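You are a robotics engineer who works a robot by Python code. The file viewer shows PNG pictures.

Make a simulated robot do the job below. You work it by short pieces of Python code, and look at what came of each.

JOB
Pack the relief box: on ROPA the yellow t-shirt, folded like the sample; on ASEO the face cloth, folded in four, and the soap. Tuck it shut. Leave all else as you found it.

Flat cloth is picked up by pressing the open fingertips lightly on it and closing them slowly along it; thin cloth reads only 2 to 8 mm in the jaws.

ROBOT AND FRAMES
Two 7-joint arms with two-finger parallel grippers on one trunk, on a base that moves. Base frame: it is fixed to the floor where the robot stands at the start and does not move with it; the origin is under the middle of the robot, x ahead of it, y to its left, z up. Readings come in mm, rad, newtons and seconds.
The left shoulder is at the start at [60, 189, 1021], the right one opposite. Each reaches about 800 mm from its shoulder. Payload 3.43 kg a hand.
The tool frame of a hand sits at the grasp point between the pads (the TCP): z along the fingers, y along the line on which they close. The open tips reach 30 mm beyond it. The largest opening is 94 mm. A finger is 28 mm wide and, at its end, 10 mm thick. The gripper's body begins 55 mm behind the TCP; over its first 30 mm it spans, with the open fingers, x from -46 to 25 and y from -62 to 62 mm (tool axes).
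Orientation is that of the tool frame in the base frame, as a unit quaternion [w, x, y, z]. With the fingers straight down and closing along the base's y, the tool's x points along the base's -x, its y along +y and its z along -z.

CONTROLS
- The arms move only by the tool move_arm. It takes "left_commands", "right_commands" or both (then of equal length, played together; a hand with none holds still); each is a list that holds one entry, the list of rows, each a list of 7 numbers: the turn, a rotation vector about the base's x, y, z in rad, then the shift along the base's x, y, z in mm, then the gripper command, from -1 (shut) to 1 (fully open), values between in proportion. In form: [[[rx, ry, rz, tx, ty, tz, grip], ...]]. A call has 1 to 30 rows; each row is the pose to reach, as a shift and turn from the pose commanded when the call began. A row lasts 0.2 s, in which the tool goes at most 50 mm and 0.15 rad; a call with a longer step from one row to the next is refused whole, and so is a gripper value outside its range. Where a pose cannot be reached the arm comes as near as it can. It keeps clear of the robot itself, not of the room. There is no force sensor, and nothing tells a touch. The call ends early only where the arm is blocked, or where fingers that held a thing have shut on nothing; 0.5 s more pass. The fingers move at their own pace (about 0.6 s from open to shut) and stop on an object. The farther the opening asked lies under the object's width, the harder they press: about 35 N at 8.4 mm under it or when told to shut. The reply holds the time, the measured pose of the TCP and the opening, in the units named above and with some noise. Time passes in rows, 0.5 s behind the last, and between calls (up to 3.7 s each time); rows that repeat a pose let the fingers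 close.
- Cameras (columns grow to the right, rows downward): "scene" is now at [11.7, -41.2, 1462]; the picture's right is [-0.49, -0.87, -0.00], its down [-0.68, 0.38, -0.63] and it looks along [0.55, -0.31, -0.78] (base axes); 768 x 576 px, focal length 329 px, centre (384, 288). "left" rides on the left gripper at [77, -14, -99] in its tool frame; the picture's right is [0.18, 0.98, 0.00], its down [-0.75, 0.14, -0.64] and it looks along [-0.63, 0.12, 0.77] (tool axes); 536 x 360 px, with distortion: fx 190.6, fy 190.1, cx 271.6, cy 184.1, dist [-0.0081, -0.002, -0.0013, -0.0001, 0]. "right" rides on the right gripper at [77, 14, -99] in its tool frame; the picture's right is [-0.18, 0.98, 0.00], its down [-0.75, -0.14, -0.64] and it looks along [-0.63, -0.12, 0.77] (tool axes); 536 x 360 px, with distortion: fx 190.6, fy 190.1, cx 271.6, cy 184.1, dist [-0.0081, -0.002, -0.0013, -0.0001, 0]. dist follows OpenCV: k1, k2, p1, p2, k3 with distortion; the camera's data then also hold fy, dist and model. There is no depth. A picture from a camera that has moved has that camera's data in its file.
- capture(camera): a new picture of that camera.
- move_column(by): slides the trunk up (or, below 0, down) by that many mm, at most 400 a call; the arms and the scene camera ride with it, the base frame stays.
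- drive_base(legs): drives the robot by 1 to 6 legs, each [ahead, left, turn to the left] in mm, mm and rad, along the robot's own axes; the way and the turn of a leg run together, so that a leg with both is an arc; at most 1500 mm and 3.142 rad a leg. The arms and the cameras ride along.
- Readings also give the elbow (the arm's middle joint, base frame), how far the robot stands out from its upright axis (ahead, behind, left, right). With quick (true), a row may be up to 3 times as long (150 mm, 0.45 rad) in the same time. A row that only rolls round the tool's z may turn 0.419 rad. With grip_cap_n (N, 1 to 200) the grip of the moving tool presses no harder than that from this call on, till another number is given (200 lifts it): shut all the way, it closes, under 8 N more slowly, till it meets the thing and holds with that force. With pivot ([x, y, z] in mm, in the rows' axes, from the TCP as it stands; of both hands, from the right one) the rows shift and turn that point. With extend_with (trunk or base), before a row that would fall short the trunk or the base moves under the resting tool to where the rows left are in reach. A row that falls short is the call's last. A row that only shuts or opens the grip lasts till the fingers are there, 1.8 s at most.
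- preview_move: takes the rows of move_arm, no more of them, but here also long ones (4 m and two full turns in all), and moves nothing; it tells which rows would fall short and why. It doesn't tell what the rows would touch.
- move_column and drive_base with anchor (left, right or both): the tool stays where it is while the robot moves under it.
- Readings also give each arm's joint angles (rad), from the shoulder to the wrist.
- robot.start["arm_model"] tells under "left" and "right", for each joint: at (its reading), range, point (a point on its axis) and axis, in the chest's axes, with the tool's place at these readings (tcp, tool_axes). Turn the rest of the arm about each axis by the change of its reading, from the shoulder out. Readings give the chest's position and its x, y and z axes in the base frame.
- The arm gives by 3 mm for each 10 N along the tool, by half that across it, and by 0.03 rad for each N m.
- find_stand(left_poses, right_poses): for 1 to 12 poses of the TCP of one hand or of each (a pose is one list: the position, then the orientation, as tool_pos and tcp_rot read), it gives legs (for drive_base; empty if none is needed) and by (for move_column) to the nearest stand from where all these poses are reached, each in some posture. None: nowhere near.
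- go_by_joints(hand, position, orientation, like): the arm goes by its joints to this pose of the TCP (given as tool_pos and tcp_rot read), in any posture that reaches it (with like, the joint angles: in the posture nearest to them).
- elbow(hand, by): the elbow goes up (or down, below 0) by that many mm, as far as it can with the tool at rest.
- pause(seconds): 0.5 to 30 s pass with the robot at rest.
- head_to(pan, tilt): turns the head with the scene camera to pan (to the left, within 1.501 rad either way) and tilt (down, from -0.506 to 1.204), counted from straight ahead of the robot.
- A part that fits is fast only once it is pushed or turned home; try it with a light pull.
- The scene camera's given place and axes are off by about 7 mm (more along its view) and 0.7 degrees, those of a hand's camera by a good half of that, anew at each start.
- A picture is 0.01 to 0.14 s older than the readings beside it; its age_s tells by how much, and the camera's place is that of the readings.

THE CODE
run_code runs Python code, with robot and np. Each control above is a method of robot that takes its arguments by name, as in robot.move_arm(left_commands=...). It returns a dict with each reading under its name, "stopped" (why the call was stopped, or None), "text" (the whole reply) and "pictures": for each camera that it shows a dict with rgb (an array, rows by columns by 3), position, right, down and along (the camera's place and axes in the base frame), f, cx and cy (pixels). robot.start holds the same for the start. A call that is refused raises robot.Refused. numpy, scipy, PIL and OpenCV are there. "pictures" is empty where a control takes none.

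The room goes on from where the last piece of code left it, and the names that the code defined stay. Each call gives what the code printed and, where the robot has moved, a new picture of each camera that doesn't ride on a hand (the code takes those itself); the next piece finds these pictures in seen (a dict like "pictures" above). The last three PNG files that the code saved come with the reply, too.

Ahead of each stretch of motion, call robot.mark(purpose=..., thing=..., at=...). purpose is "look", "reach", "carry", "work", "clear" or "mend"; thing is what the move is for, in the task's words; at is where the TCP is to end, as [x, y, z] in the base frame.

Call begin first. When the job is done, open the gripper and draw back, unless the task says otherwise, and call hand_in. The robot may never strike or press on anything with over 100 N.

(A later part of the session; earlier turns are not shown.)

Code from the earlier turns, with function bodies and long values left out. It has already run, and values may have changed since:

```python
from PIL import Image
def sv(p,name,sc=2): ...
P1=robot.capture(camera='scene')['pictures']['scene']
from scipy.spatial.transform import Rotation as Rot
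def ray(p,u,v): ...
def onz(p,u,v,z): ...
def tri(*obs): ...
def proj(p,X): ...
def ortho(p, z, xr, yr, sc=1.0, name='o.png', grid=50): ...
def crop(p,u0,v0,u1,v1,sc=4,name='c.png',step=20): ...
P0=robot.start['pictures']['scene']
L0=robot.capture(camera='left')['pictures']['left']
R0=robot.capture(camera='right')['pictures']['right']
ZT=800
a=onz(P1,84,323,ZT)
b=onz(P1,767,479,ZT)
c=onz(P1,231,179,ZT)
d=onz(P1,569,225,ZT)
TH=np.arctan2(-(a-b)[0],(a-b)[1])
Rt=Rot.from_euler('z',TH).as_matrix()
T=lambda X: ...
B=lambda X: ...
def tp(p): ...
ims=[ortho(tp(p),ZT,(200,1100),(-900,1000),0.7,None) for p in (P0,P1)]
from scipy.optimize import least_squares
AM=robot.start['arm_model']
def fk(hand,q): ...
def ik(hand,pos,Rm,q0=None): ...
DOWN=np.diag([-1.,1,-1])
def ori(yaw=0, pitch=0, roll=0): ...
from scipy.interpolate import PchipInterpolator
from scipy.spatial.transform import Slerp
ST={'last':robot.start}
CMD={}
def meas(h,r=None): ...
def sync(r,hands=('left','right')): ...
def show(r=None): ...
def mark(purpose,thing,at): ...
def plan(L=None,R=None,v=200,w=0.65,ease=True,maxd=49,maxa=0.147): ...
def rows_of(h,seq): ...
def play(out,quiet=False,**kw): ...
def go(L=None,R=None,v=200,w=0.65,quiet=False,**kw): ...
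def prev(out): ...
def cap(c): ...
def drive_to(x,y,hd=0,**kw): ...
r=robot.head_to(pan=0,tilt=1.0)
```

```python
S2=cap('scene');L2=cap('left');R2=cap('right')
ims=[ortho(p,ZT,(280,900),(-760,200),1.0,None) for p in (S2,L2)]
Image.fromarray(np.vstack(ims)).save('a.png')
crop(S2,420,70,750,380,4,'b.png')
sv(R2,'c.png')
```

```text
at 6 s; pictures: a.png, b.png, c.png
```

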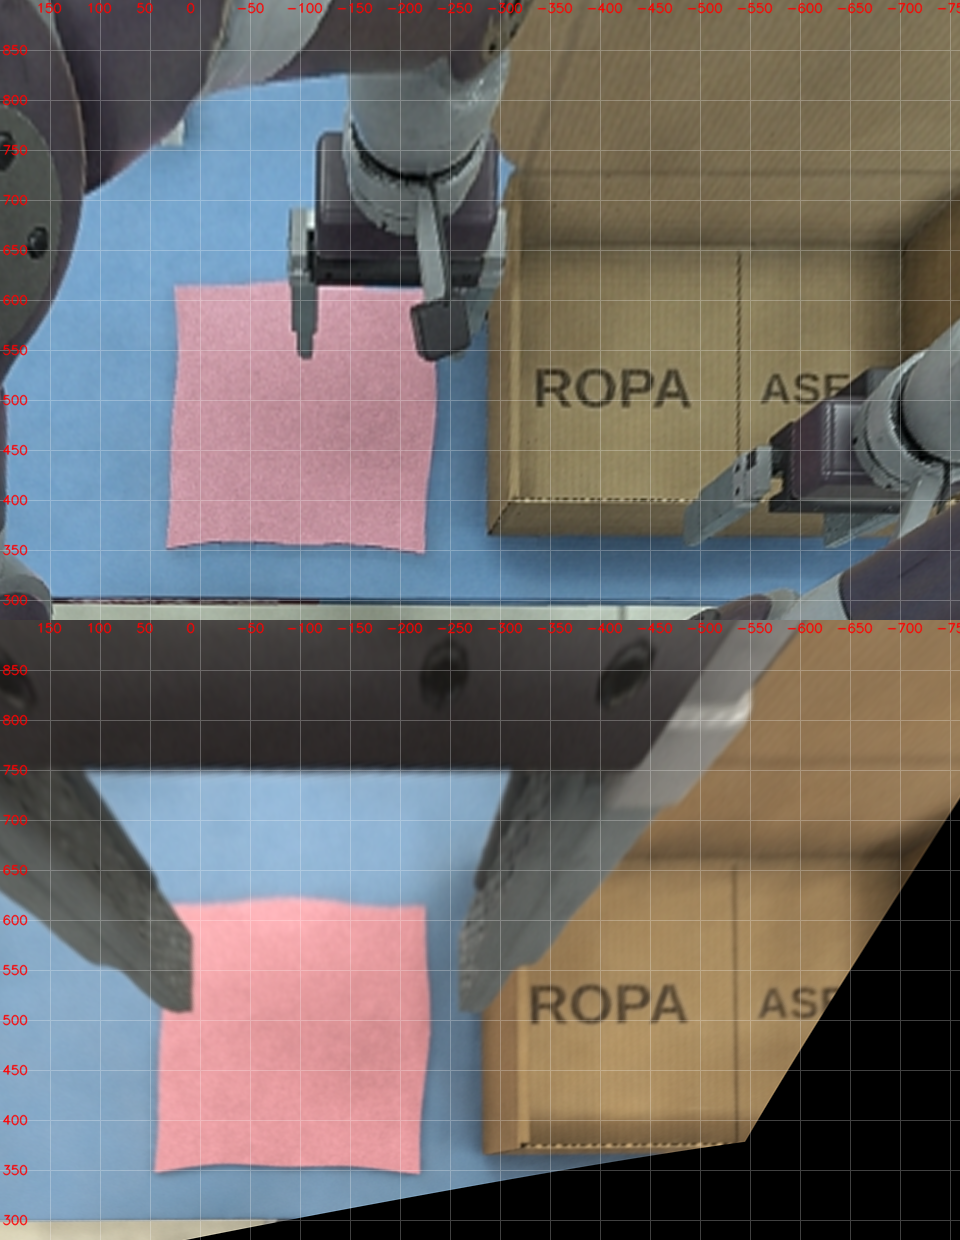

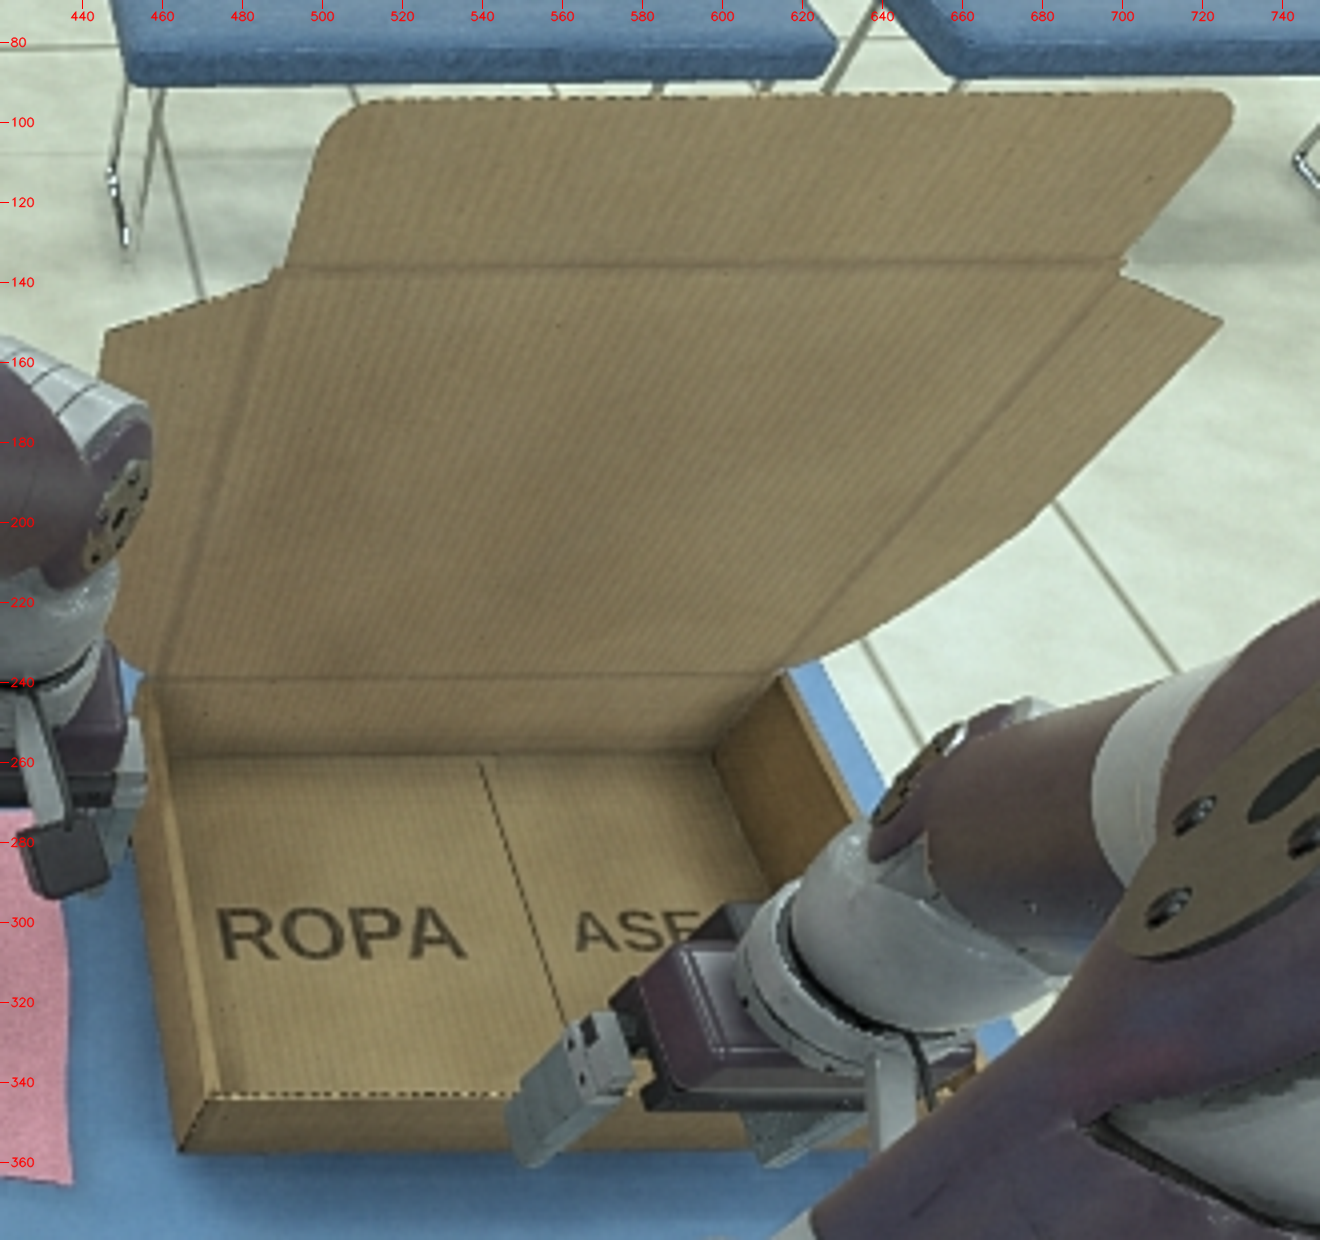

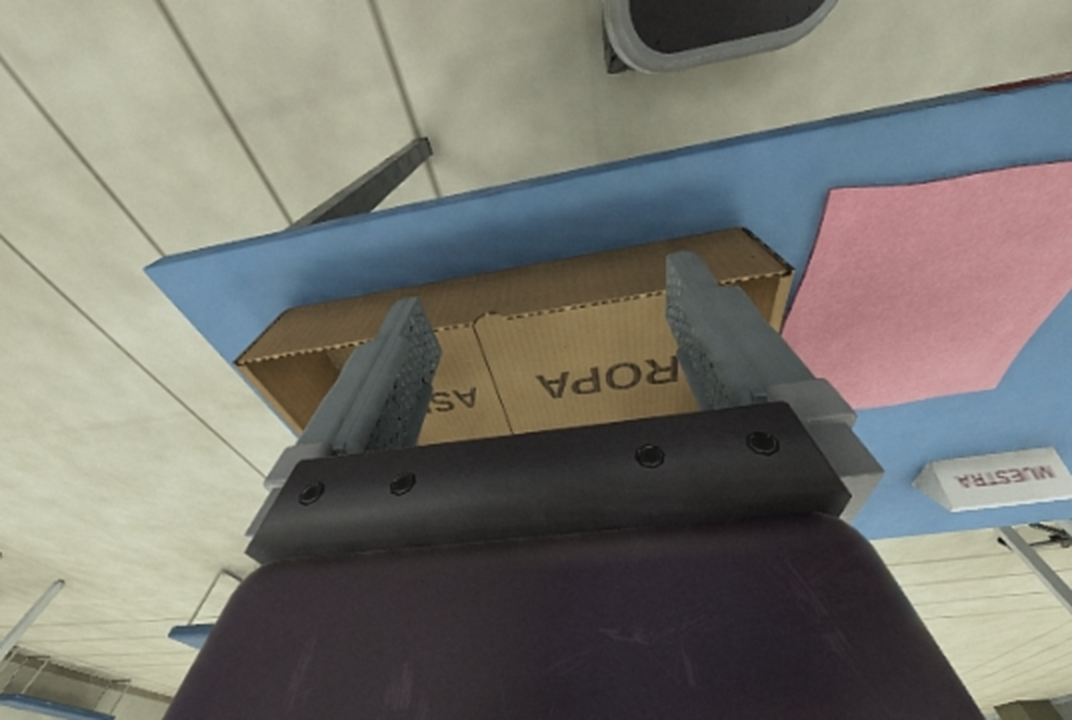

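```python
S0=tp(P0);S1=tp(P1);L0t=tp(L0);R0t=tp(R0)
print('NR',tri((R2,414.8,94),(R0t,410.5,182),(L0t,207,114.5)))
crop(L2,120,40,420,260,4,'a.png');crop(R2,360,60,536,270,5,'b.png');crop(S0,220,20,500,340,4,'c.png')
```

```text
NR (array([ 350.333, -218.845,  796.232]), [0.5, 1.3, 0.9])
at 6 s; pictures: a.png, b.png, c.png
```

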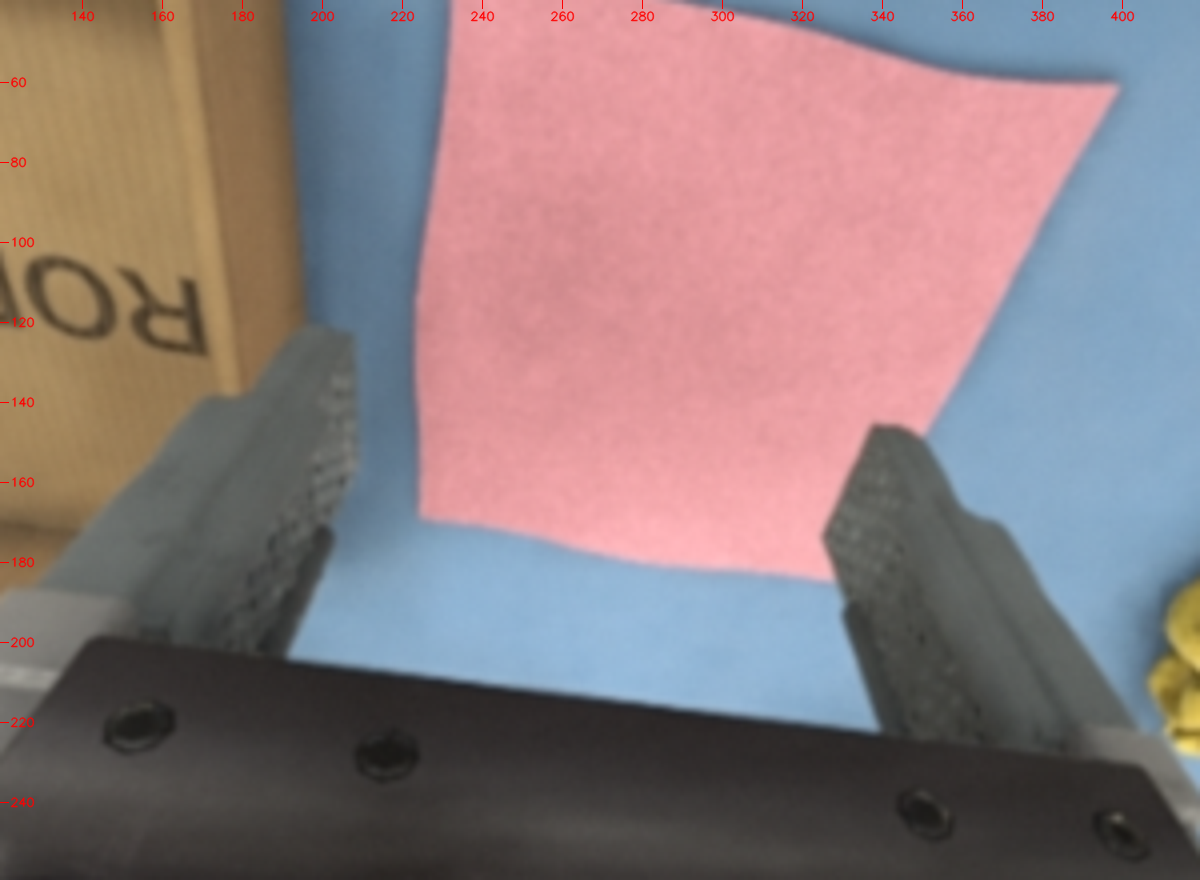

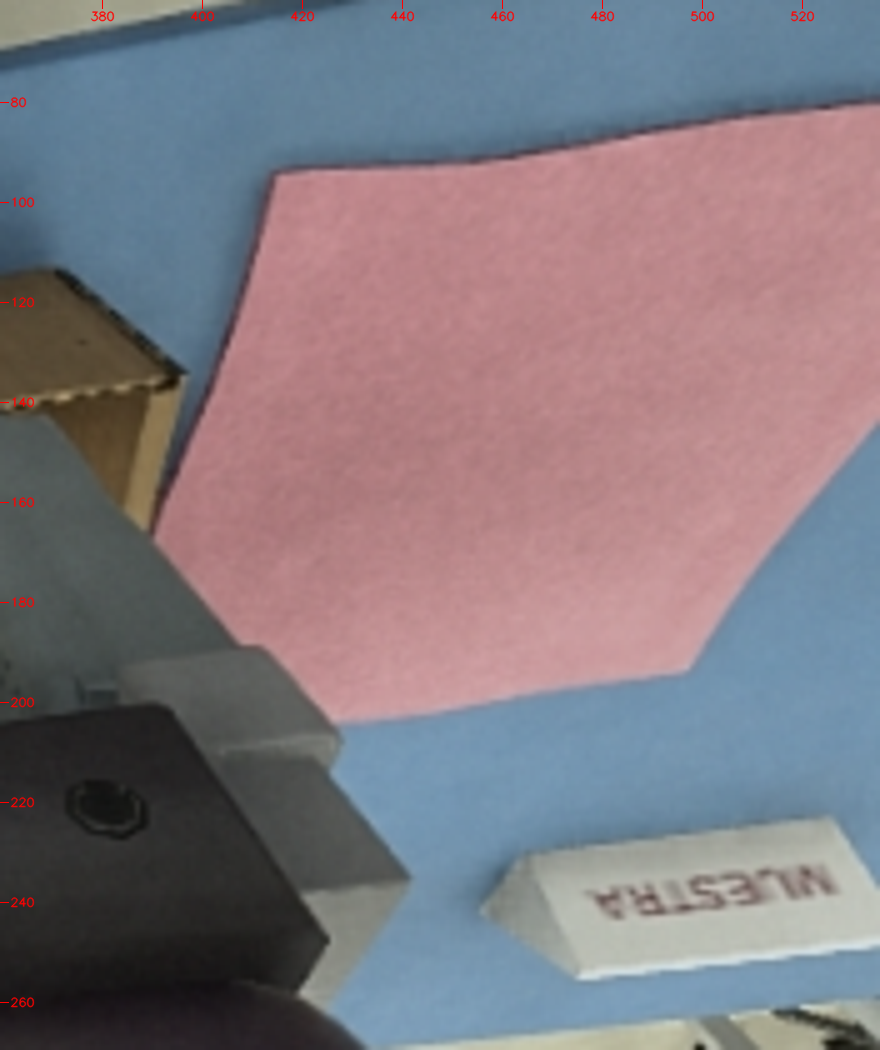

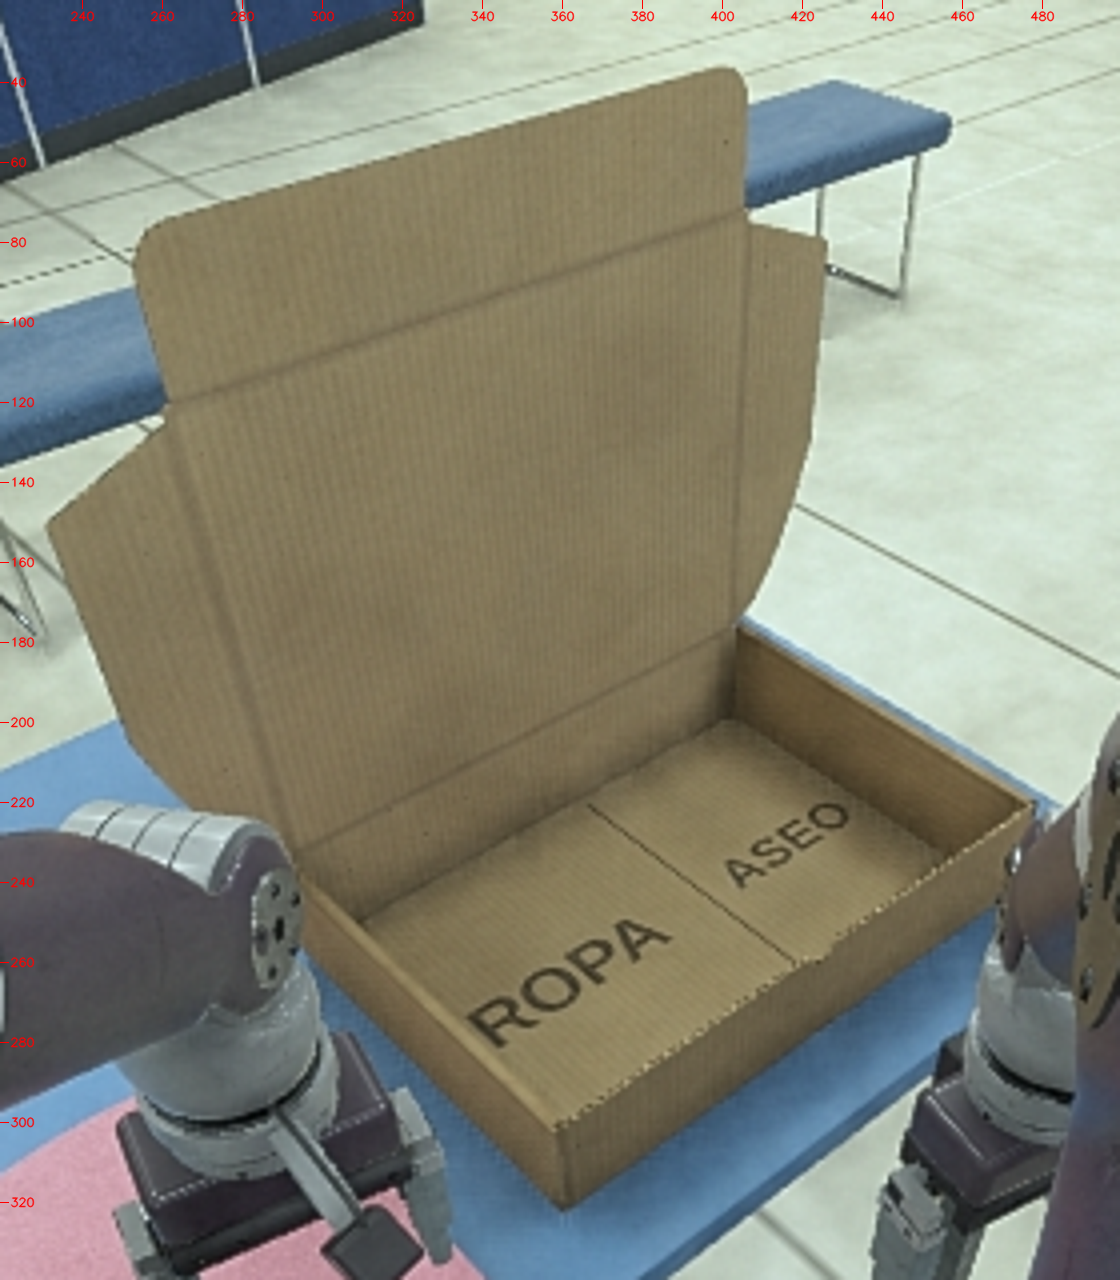

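```python
print('NL',tri((L2,399.5,60.5),(L0t,388,112.5)),tri((L2,399.5,60.5),(L0t,388,112.5),(S2,327,364),(S0,238.5,418.5)))
print('FL',tri((R2,497.5,193.3),(S2,336.5,272),(S0,191,331)))
for z in (795,800,805): print(z,'FR',onz(L2,224,169.3,z),'FL',onz(R2,497.5,193.3,z),onz(S2,336.5,272,z),'NL',onz(L2,399.5,60.5,z),onz(S2,327,364,z),'NR',onz(R2,414.5,93.7,z),onz(S2,438,365.5,z))
print('box NL bottom',tri((R2,371,113),(S2,464.5,357),(S0,361,322),(L0t,167,128)))
print('box NL top',tri((R2,396.5,134),(S2,471,343.5),(S0,358,301),(L0t,139,158)))
print('box NR top',tri((R2,117,181),(S0,478,220)))
print('lid TL',tri((S2,487,136.5),(S0,260.5,121),(S1,651,168)))
print('lid TR',tri((S2,701,135),(S0,406.5,72)))
print('wing L',tri((S2,446,152.5),(S0,231,151),(S1,596,178.5)))
print('wing R',tri((S2,725.5,150),(S0,426,80)))
print('sign',onz(R2,456,241.5,ZT),onz(R2,465,231,ZT),onz(R2,526,223,ZT),tri((R2,465,231),(R0t,507,262)))
gL=ori(-90);
o=plan(L=[([594,13,900],gL,32)],R=[([400,-300,1000],ori(-35),60),([591,-210,900],gL,32)][1:])
prev(o)
```

```text
NL (array([347.29 ,  40.674, 809.914]), [1.0, 1.0]) (array([343.772,  31.388, 820.184]), [3.9, 3.8, 5.1, 6.3])
FL (array([610.484,  25.199, 802.059]), [1.9, 2.1, 3.9])
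795 FR [ 619.063 -226.411  795.   ] FL [622.169  37.309 795.   ] [617.974  27.232 795.   ] NL [347.501  48.153 795.   ] [355.696  31.61  795.   ] NR [ 349.957 -218.257  795.   ] [ 349.289 -225.804  795.   ]
800 FR [ 615.287 -225.547  800.   ] FL [616.005  30.091 800.   ] [614.392  26.38  800.   ] NL [347.444  45.258 800.   ] [353.89   30.728 800.   ] NR [ 348.027 -221.501  800.   ] [ 347.526 -224.943  800.   ]
805 FR [ 611.512 -224.682  805.   ] FL [609.842  22.873 805.   ] [610.81   25.528 805.   ] NL [347.386  42.364 805.   ] [352.084  29.847 805.   ] NR [ 346.097 -224.744  805.   ] [ 345.763 -224.082  805.   ]
box NL bottom (array([ 365.908, -286.643,  799.764]), [1.7, 2.5, 4.1, 3.5])
box NL top (array([ 366.478, -285.373,  882.09 ]), [1.4, 0.5, 3.1, 4.1])
box NR top (array([ 383.796, -745.145,  845.074]), [0.9, 0.9])
lid TL (array([ 654.434, -298.04 , 1169.6  ]), [2.5, 2.1, 0.8])
lid TR (array([ 674.343, -716.25 , 1158.487]), [0.1, 0.1])
wing L (array([ 664.991, -227.431, 1130.937]), [0.5, 2.7, 2.6])
wing R (array([ 686.599, -806.647, 1117.021]), [0.3, 0.3])
sign [809.811  14.61  800.   ] [758.763  18.344 800.   ] [757.945 173.472 800.   ] (array([798.771,  53.871, 778.099]), [2.8, 2.8])
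13 rows: every row is in reach
at 6 s; pictures: scene
```

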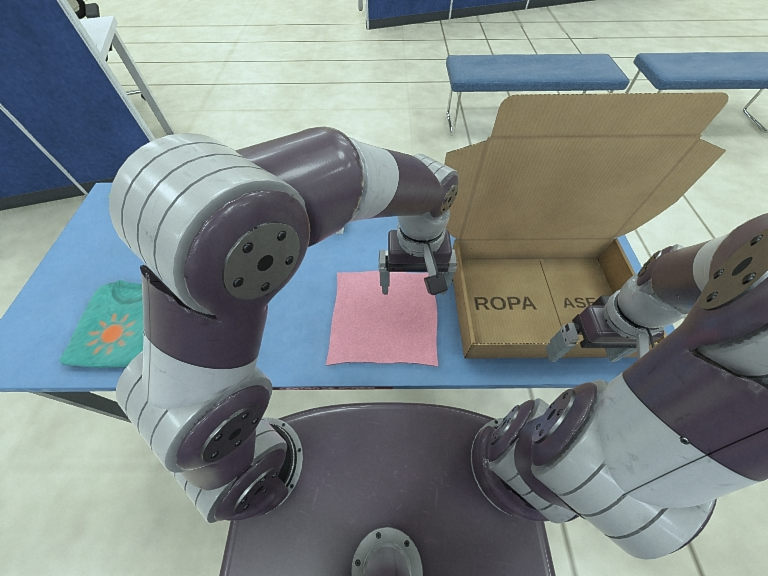

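```python
gL=ori(-90);gR=ori(90)
o=plan(L=[([530,-40,980],ori(-55),55),([588,12,875],gL,32)],R=[([480,-240,965],ori(55),55),([580,-207,875],gR,32)],v=220)
mark('reach','face cloth',[588,12,875])
play(o)
L3=cap('left');R3=cap('right')
sv(L3,'a.png');sv(R3,'b.png')
Image.fromarray(np.hstack([ortho(L3,801,(480,700),(-100,100),3,None,20),ortho(R3,801,(480,700),(-300,-100),3,None,20)])).save('c.png')
```

```text
t 10.5 stopped None chest [  76.08  -97.11 1100.6 ] hd -0.009400977837894509
  left [586.6  13.9 876.3] err [-1.4  1.9  1.3] rot err 0.006 gap 31.0 q [-0.159, 0.77, 0.211, 1.496, 0.009, 0.663, -1.408]
  right [ 578.4 -205.4  876.8] err [-1.6  1.6  1.8] rot err 0.007 gap 31.0 q [-0.187, 0.723, 0.283, 1.475, 0.007, 0.656, -1.396]
at 10 s; pictures: scene, a.png, b.png, c.png
```

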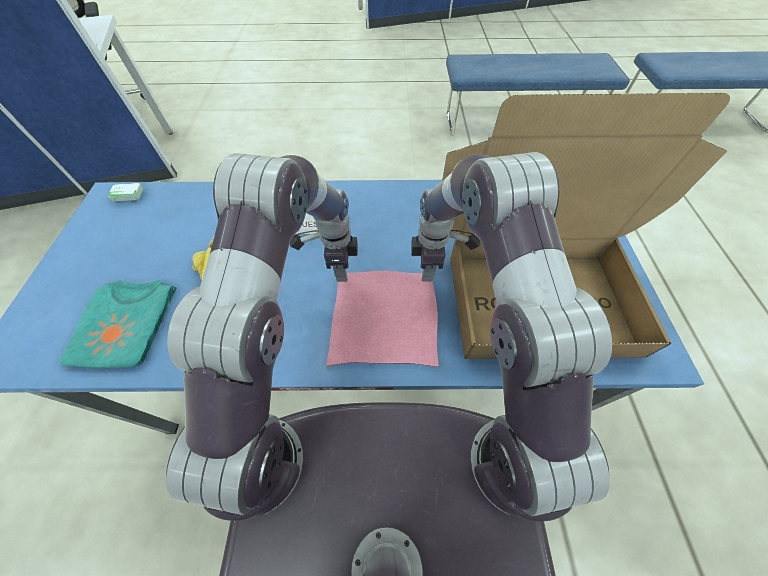

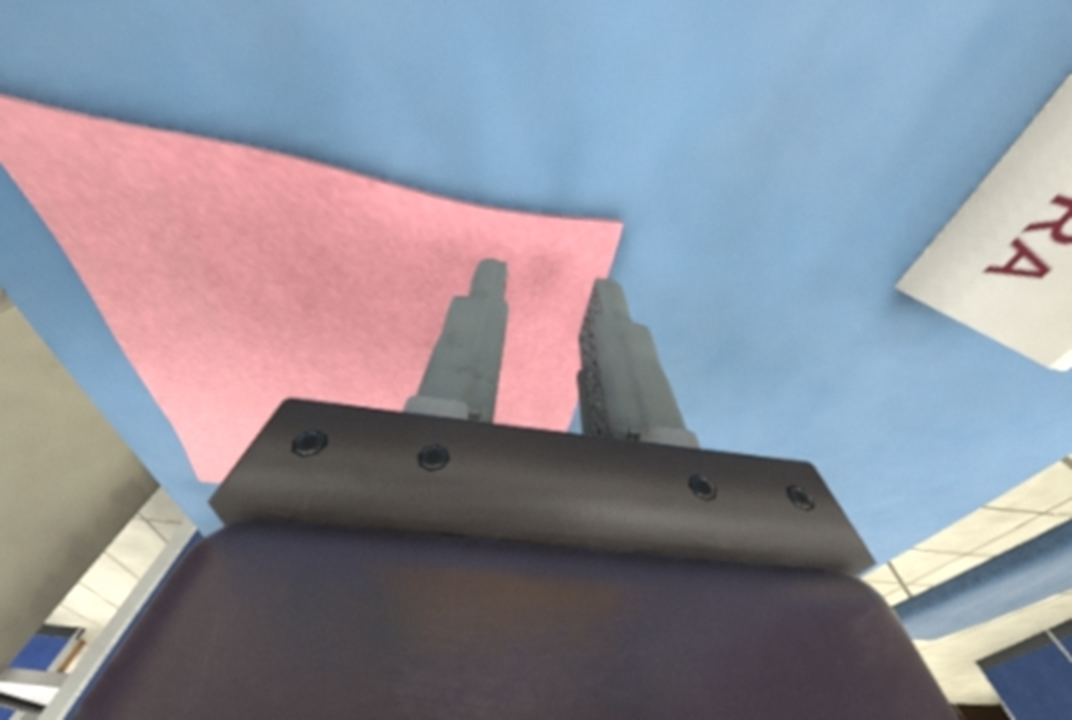

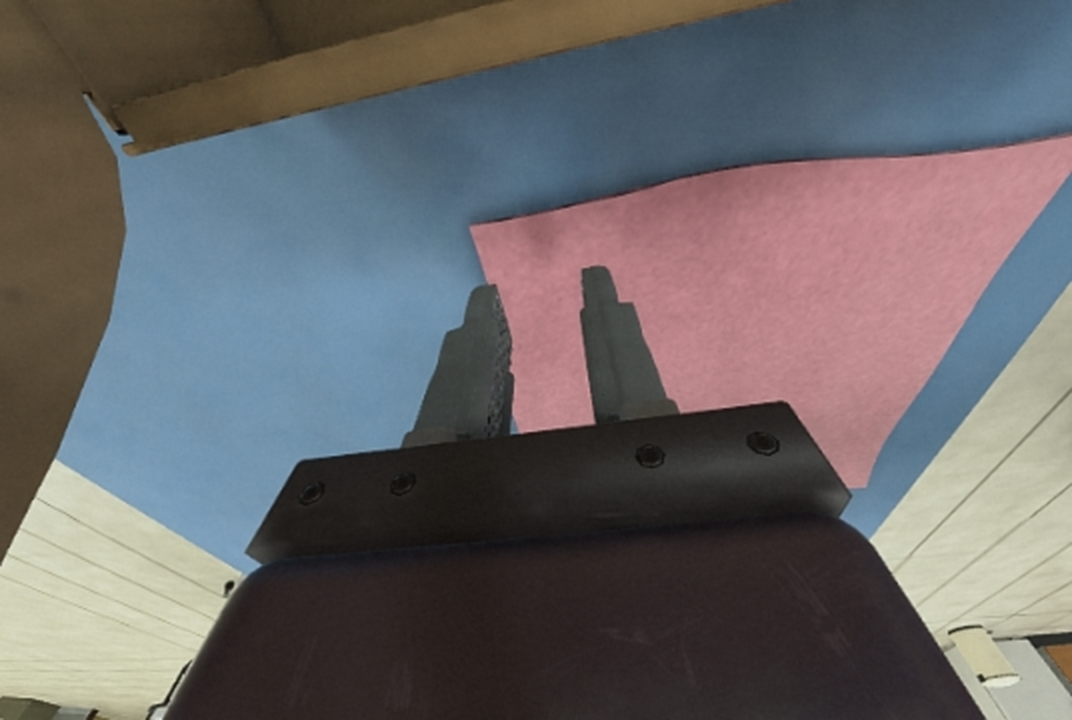

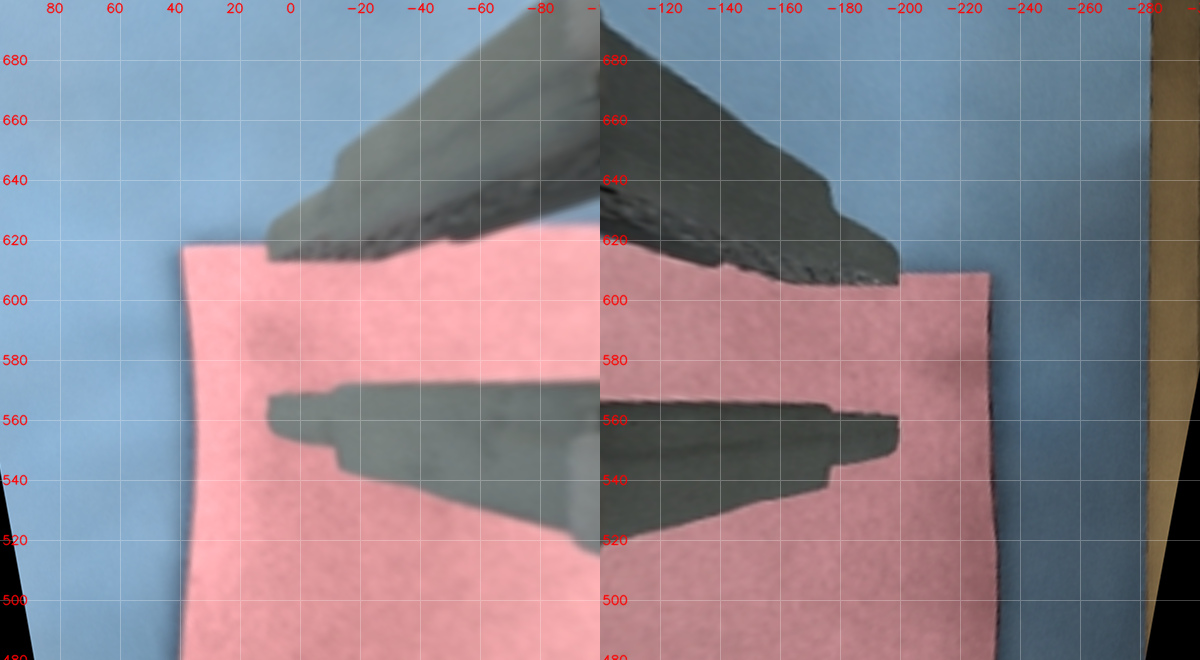

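```python
print('NR',tri((L3,99,240),(R2,414.5,93.7),(R0t,410.5,182)))
print('NL',tri((R3,434,244),(L2,399.5,60.5)))
print('FL',tri((L3,311,111),(R2,497.5,193.3)))
print('FR',tri((R3,235,112.7),(L2,224,169.3)))
_cap0=cap
def cap(c):
    p=tp(robot.capture(camera=c)['pictures'][c])
    if c!='scene':
        R=meas(c)[1];p['position']=p['position']-R[:,0]*{'left':3.7,'right':1.6}[c]
    return p
mark('reach','face cloth',[595,18,829])
r=go(L=[([595,18,850],),([595,18,829],)],R=[([586,-212,850],),([586,-212,829],)],v=[80,45])
L4=cap('left');R4=cap('right')
sv(L4,'a.png');sv(R4,'b.png')
```

```text
NR (array([ 346.328, -222.334,  801.527]), [0.8, 1.1, 0.6])
NL (array([347.398,  46.536, 797.635]), [0.1, 0.1])
FL (array([620.334,  36.936, 795.211]), [1.3, 1.3])
FR (array([ 610.603, -227.211,  802.042]), [3.4, 3.4])
t 11.7 stopped None chest [  74.734  -96.715 1100.9  ] hd -0.009400977837894509
  left [593.9  19.9 834.4] err [-1.1  1.9  5.4] rot err 0.005 gap 31.0 q [-0.143, 0.88, 0.23, 1.422, 0.009, 0.609, -1.422]
  right [ 584.2 -210.5  832.2] err [-1.8  1.5  3.2] rot err 0.007 gap 31.0 q [-0.173, 0.836, 0.304, 1.405, 0.007, 0.592, -1.41]
at 12 s; pictures: scene, a.png, b.png
```

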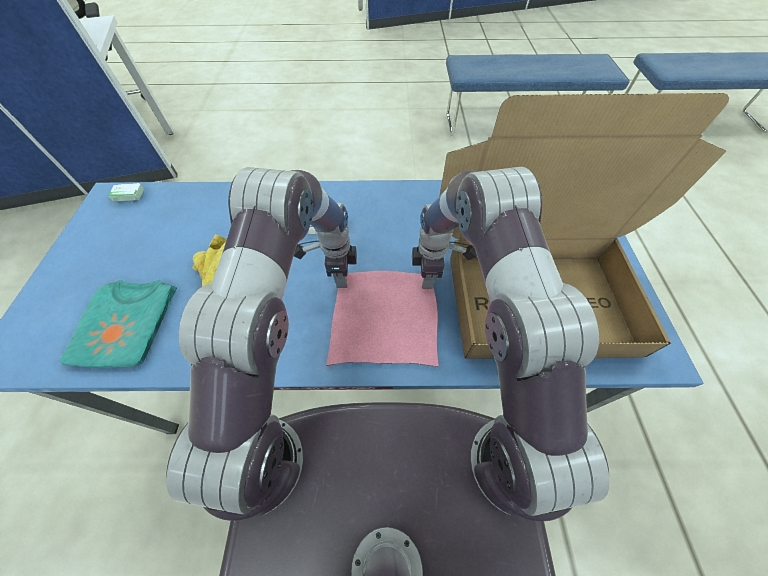

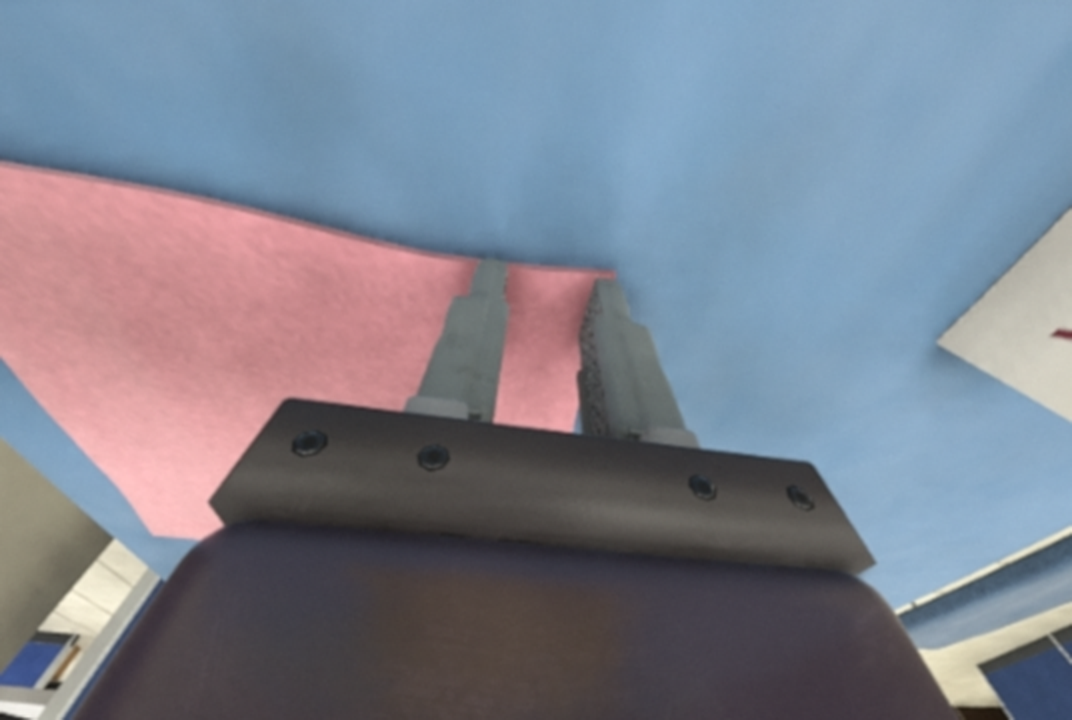

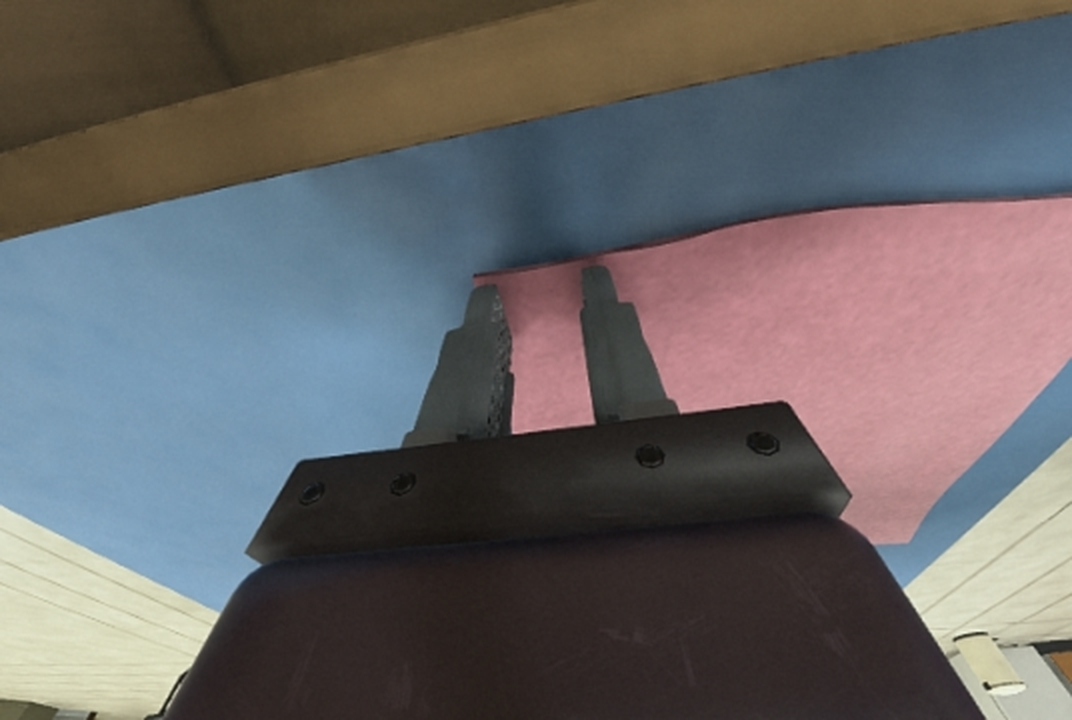

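```python
CMD['left'][0]=CMD['left'][0]+[-1.3,1.9,1.3];CMD['right'][0]=CMD['right'][0]+[-1.6,1.6,1.8]
def close(hands,dz=None,step=6,**kw):
    g0=max(CMD[h][2] for h in hands);n=int(np.ceil(g0/step));out={}
    for h in hands:
        p,R,g=CMD[h];d=np.array([0,0,(dz or {}).get(h,0)])
        out[h]=[(p+d,R,max(0,g*(1-(i+1)/n))) for i in range(n)]
    return out
def cat(a,b): return {h:a[h]+b[h] for h in a}
def after(o,f):
    sv_={h:list(CMD[h]) for h in CMD}
    for h in o: CMD[h]=list(o[h][-1])
    try: n=f()
    finally: CMD.update(sv_)
    return cat(o,n)
mark('work','face cloth',[575,19,865])
o=close(['left','right'],dz={'left':1,'right':-1.5})
play(o)
go(L=[([586,20,850],),([570,20,870],ori(-90,4))],R=[([577,-211,850],),([563,-211,870],ori(90,4))],v=90)
L4=cap('left');R4=cap('right')
sv(L4,'a.png');sv(R4,'b.png')
```

```text
t 18.2 stopped None chest [  74.768  -97.029 1100.6  ] hd -0.009400977837894509
  left [594.2  19.6 834.6] err [ 0.5 -0.3  3.3] rot err 0.003 gap 5.5 q [-0.147, 0.878, 0.23, 1.424, -0.002, 0.607, -1.412]
  right [ 584.2 -210.3  831.8] err [-0.2  0.1  2.5] rot err 0.007 gap 4.3 q [-0.175, 0.836, 0.305, 1.407, 0.009, 0.59, -1.41]
t 19.3 stopped None chest [  75.949  -96.775 1100.4  ] hd -0.009400977837894509
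  left [570.   19.7 870. ] err [ 0.  -0.3 -0. ] rot err 0.004 gap 5.5 q [-0.161, 0.684, 0.281, 1.611, -0.024, 0.496, -1.377]
  right [ 563.4 -210.9  869.5] err [ 0.4  0.1 -0.5] rot err 0.005 gap 4.3 q [-0.187, 0.646, 0.349, 1.58, -0.017, 0.497, -1.381]
at 20 s; pictures: scene, a.png, b.png
```

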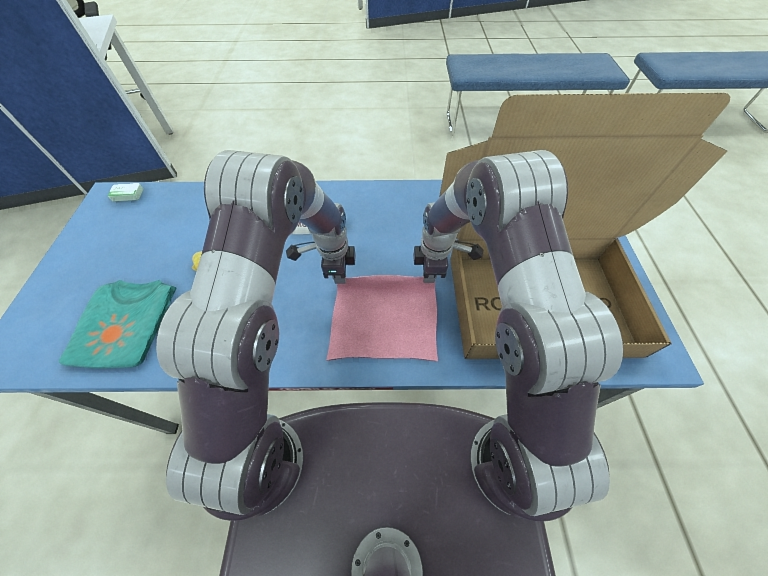

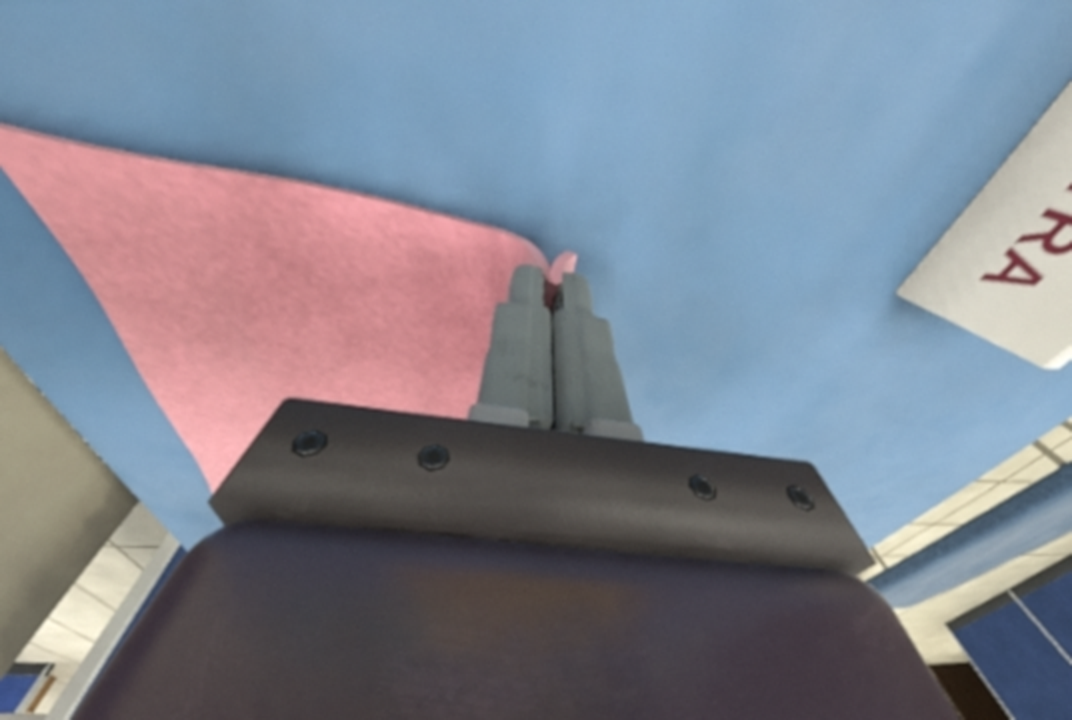

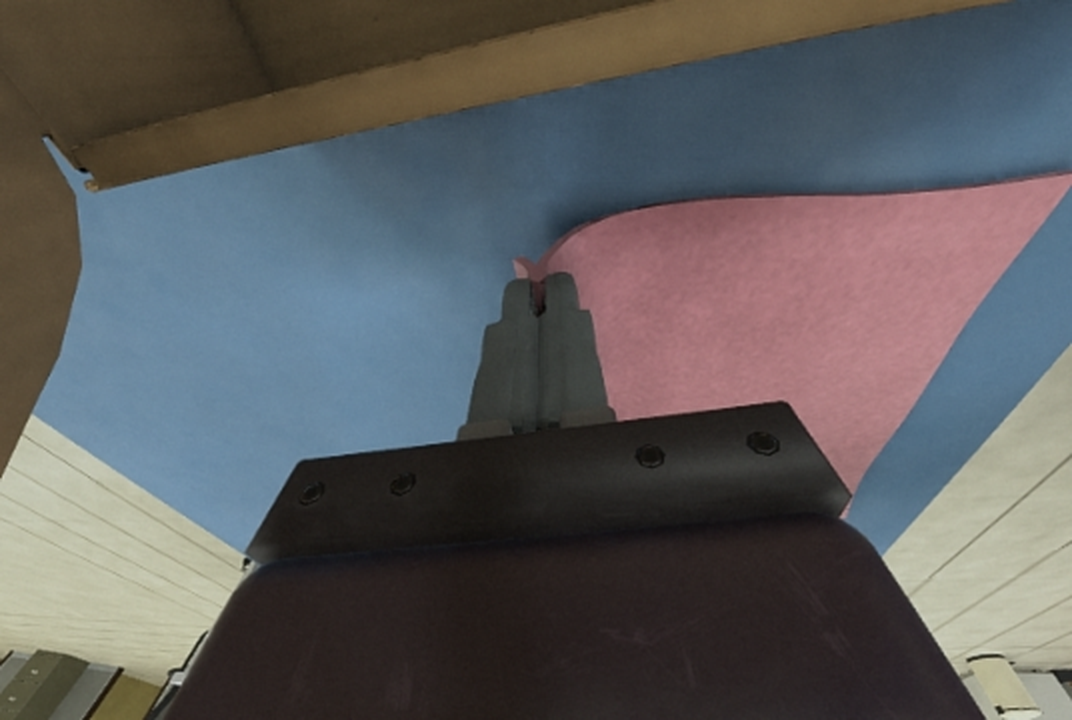

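```python
def tip(p,R,g=None): return (np.array(p,float)-30*R[:,2],R,g)
arc=[(545,872,10),(505,902,20),(462,905,30),(422,872,40),(402,830,45)]
ys=np.linspace(0,1,len(arc))
L=[tip([x,20+7*s,z+2],ori(-90,p)) for (x,z,p),s in zip(arc,ys)]
R=[tip([x-4,-211+5*s,z],ori(90,p)) for (x,z,p),s in zip(arc,ys)]
o=plan(L,R,v=110)
mark('work','face cloth',L[-1][0])
play(o)
L4=cap('left');R4=cap('right');S4=cap('scene')
sv(L4,'a.png');sv(R4,'b.png');ortho(S4,803,(290,650),(-300,100),2.5,'c.png',20);
```

```text
!! time: 24.2
left_tool_pos: [377.9, 108.2, 880.4]
left_tcp_rot: [0.225, 0.586, 0.727, 0.278]
left_finger_gap: 5.3
left_joint angles: [-0.494, -0.178, 1.215, 2.196, -2.684, 0.813, 1.634]
left_elbow: [233.9, 82.1, 1306.0]
left hand out of reach, approached as far as the arm can: row 11 (row 11: the arm would meet the robot's body; short by 19.0 mm and 0.035 rad)
right_tool_pos: [423.6, -119.8, 878.7]
right_tcp_rot: [-0.279, 0.728, -0.585, 0.224]
right_finger_gap: 4.1
right_joint angles: [-0.593, -0.168, 1.218, 2.166, -2.601, 0.796, 1.628]
right_elbow: [280.0, -159.2, 1304.0]
right hand out of reach, approached as far as the arm can: row 11 (row 11: the arm would meet the robot's body; short by 19.0 mm and 0.035 rad)
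left joints allow a turn about the tool's z of: [4.712, -1.396]
right joints allow a turn about the tool's z of: [1.396, -4.712]
trunk travel left (down, up): [-673.0, 317.0]
robot x, y, heading: [90.1, -78.6, 0.205]
stands out: [350.0, 260.0, 280.0, 280.0]
chest position: [93.4, -79.2, 1098.6]
chest axes: [[0.979, 0.2037, -0.0004], [-0.2037, 0.979, 0.0], [0.0004, 0.0001, 1.0]]
head pan, tilt: [-0.002, 0.998]
t 24.2 stopped None chest [  74.411  -97.259 1098.6  ] hd -0.009400977837894509
  left [392.3  25.3 880.4] err [11.5 -1.7 27.2] rot err 0.054 gap 5.3 q [-0.494, -0.178, 1.215, 2.196, -2.684, 0.813, 1.634]
  right [ 388.4 -207.2  878.7] err [11.6 -1.2 27.5] rot err 0.054 gap 4.1 q [-0.593, -0.168, 1.218, 2.166, -2.601, 0.796, 1.628]
Traceback (most recent call last):
  File "code14", line 8, in <module>
    play(o)
    ~~~~^^^
  File "code7", line 54, in play
    print('!!',r['text']);show(r);sync(r,list(out));raise RuntimeError('stopped')
                                                    ^^^^^^^^^^^^^^^^^^^^^^^^^^^^^
RuntimeError: stopped
at 24 s; pictures: scene
```

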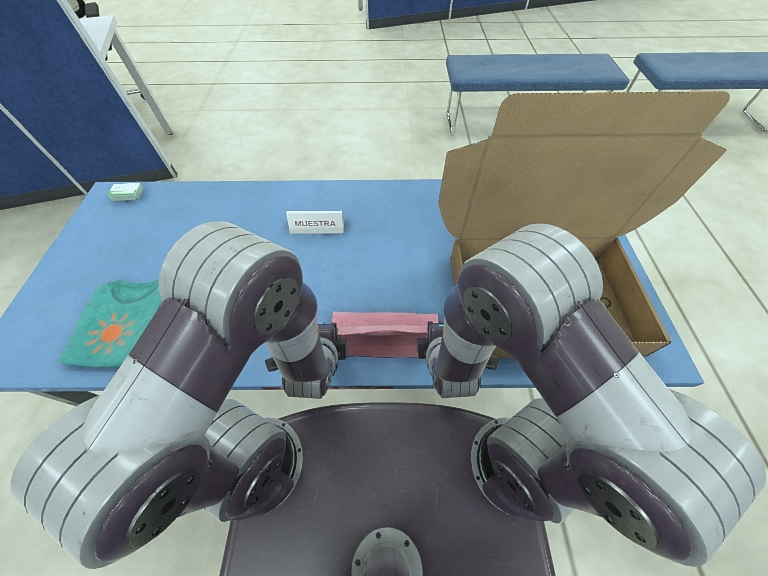

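```python
L4=cap('left');R4=cap('right');S4=cap('scene')
sv(L4,'a.png');sv(R4,'b.png');ortho(S4,803,(290,650),(-300,100),2.5,'c.png',20);
for h in CMD: print(h,CMD[h][0]+30*CMD[h][1][:,2],CMD[h][1][:,2])
for p in (35,30,25,20):
    o=plan([tip([402,27,818],ori(-90,p))],[tip([398,-206,816],ori(90,p))],v=80);prev(o)
```

```text
left [412.309  25.271 858.076] [ 0.668 -0.002 -0.744]
right [ 408.457 -207.123  856.379] [ 0.668  0.002 -0.744]
3 rows: left hand would fall short: row 1, 2, 3 (row 1: the arm would meet the robot's body; short by 4.0 mm and 0.017 rad; the last pose is in reach with the trunk moved by -50.0 mm; with extend_with the robot looks for a place from which the rows are in reach)
right hand would fall short: row 1, 2, 3 (row 1: the arm would meet the robot's body; short by 6.0 mm and 0.017 rad; the last pose is in reach with the trunk moved by -50.0 mm; with extend_with the robot looks for a place from which the rows are in reach)
3 rows: every row is in reach
3 rows: every row is in reach
3 rows: every row is in reach
at 24 s; pictures: scene, a.png, b.png, c.png
```

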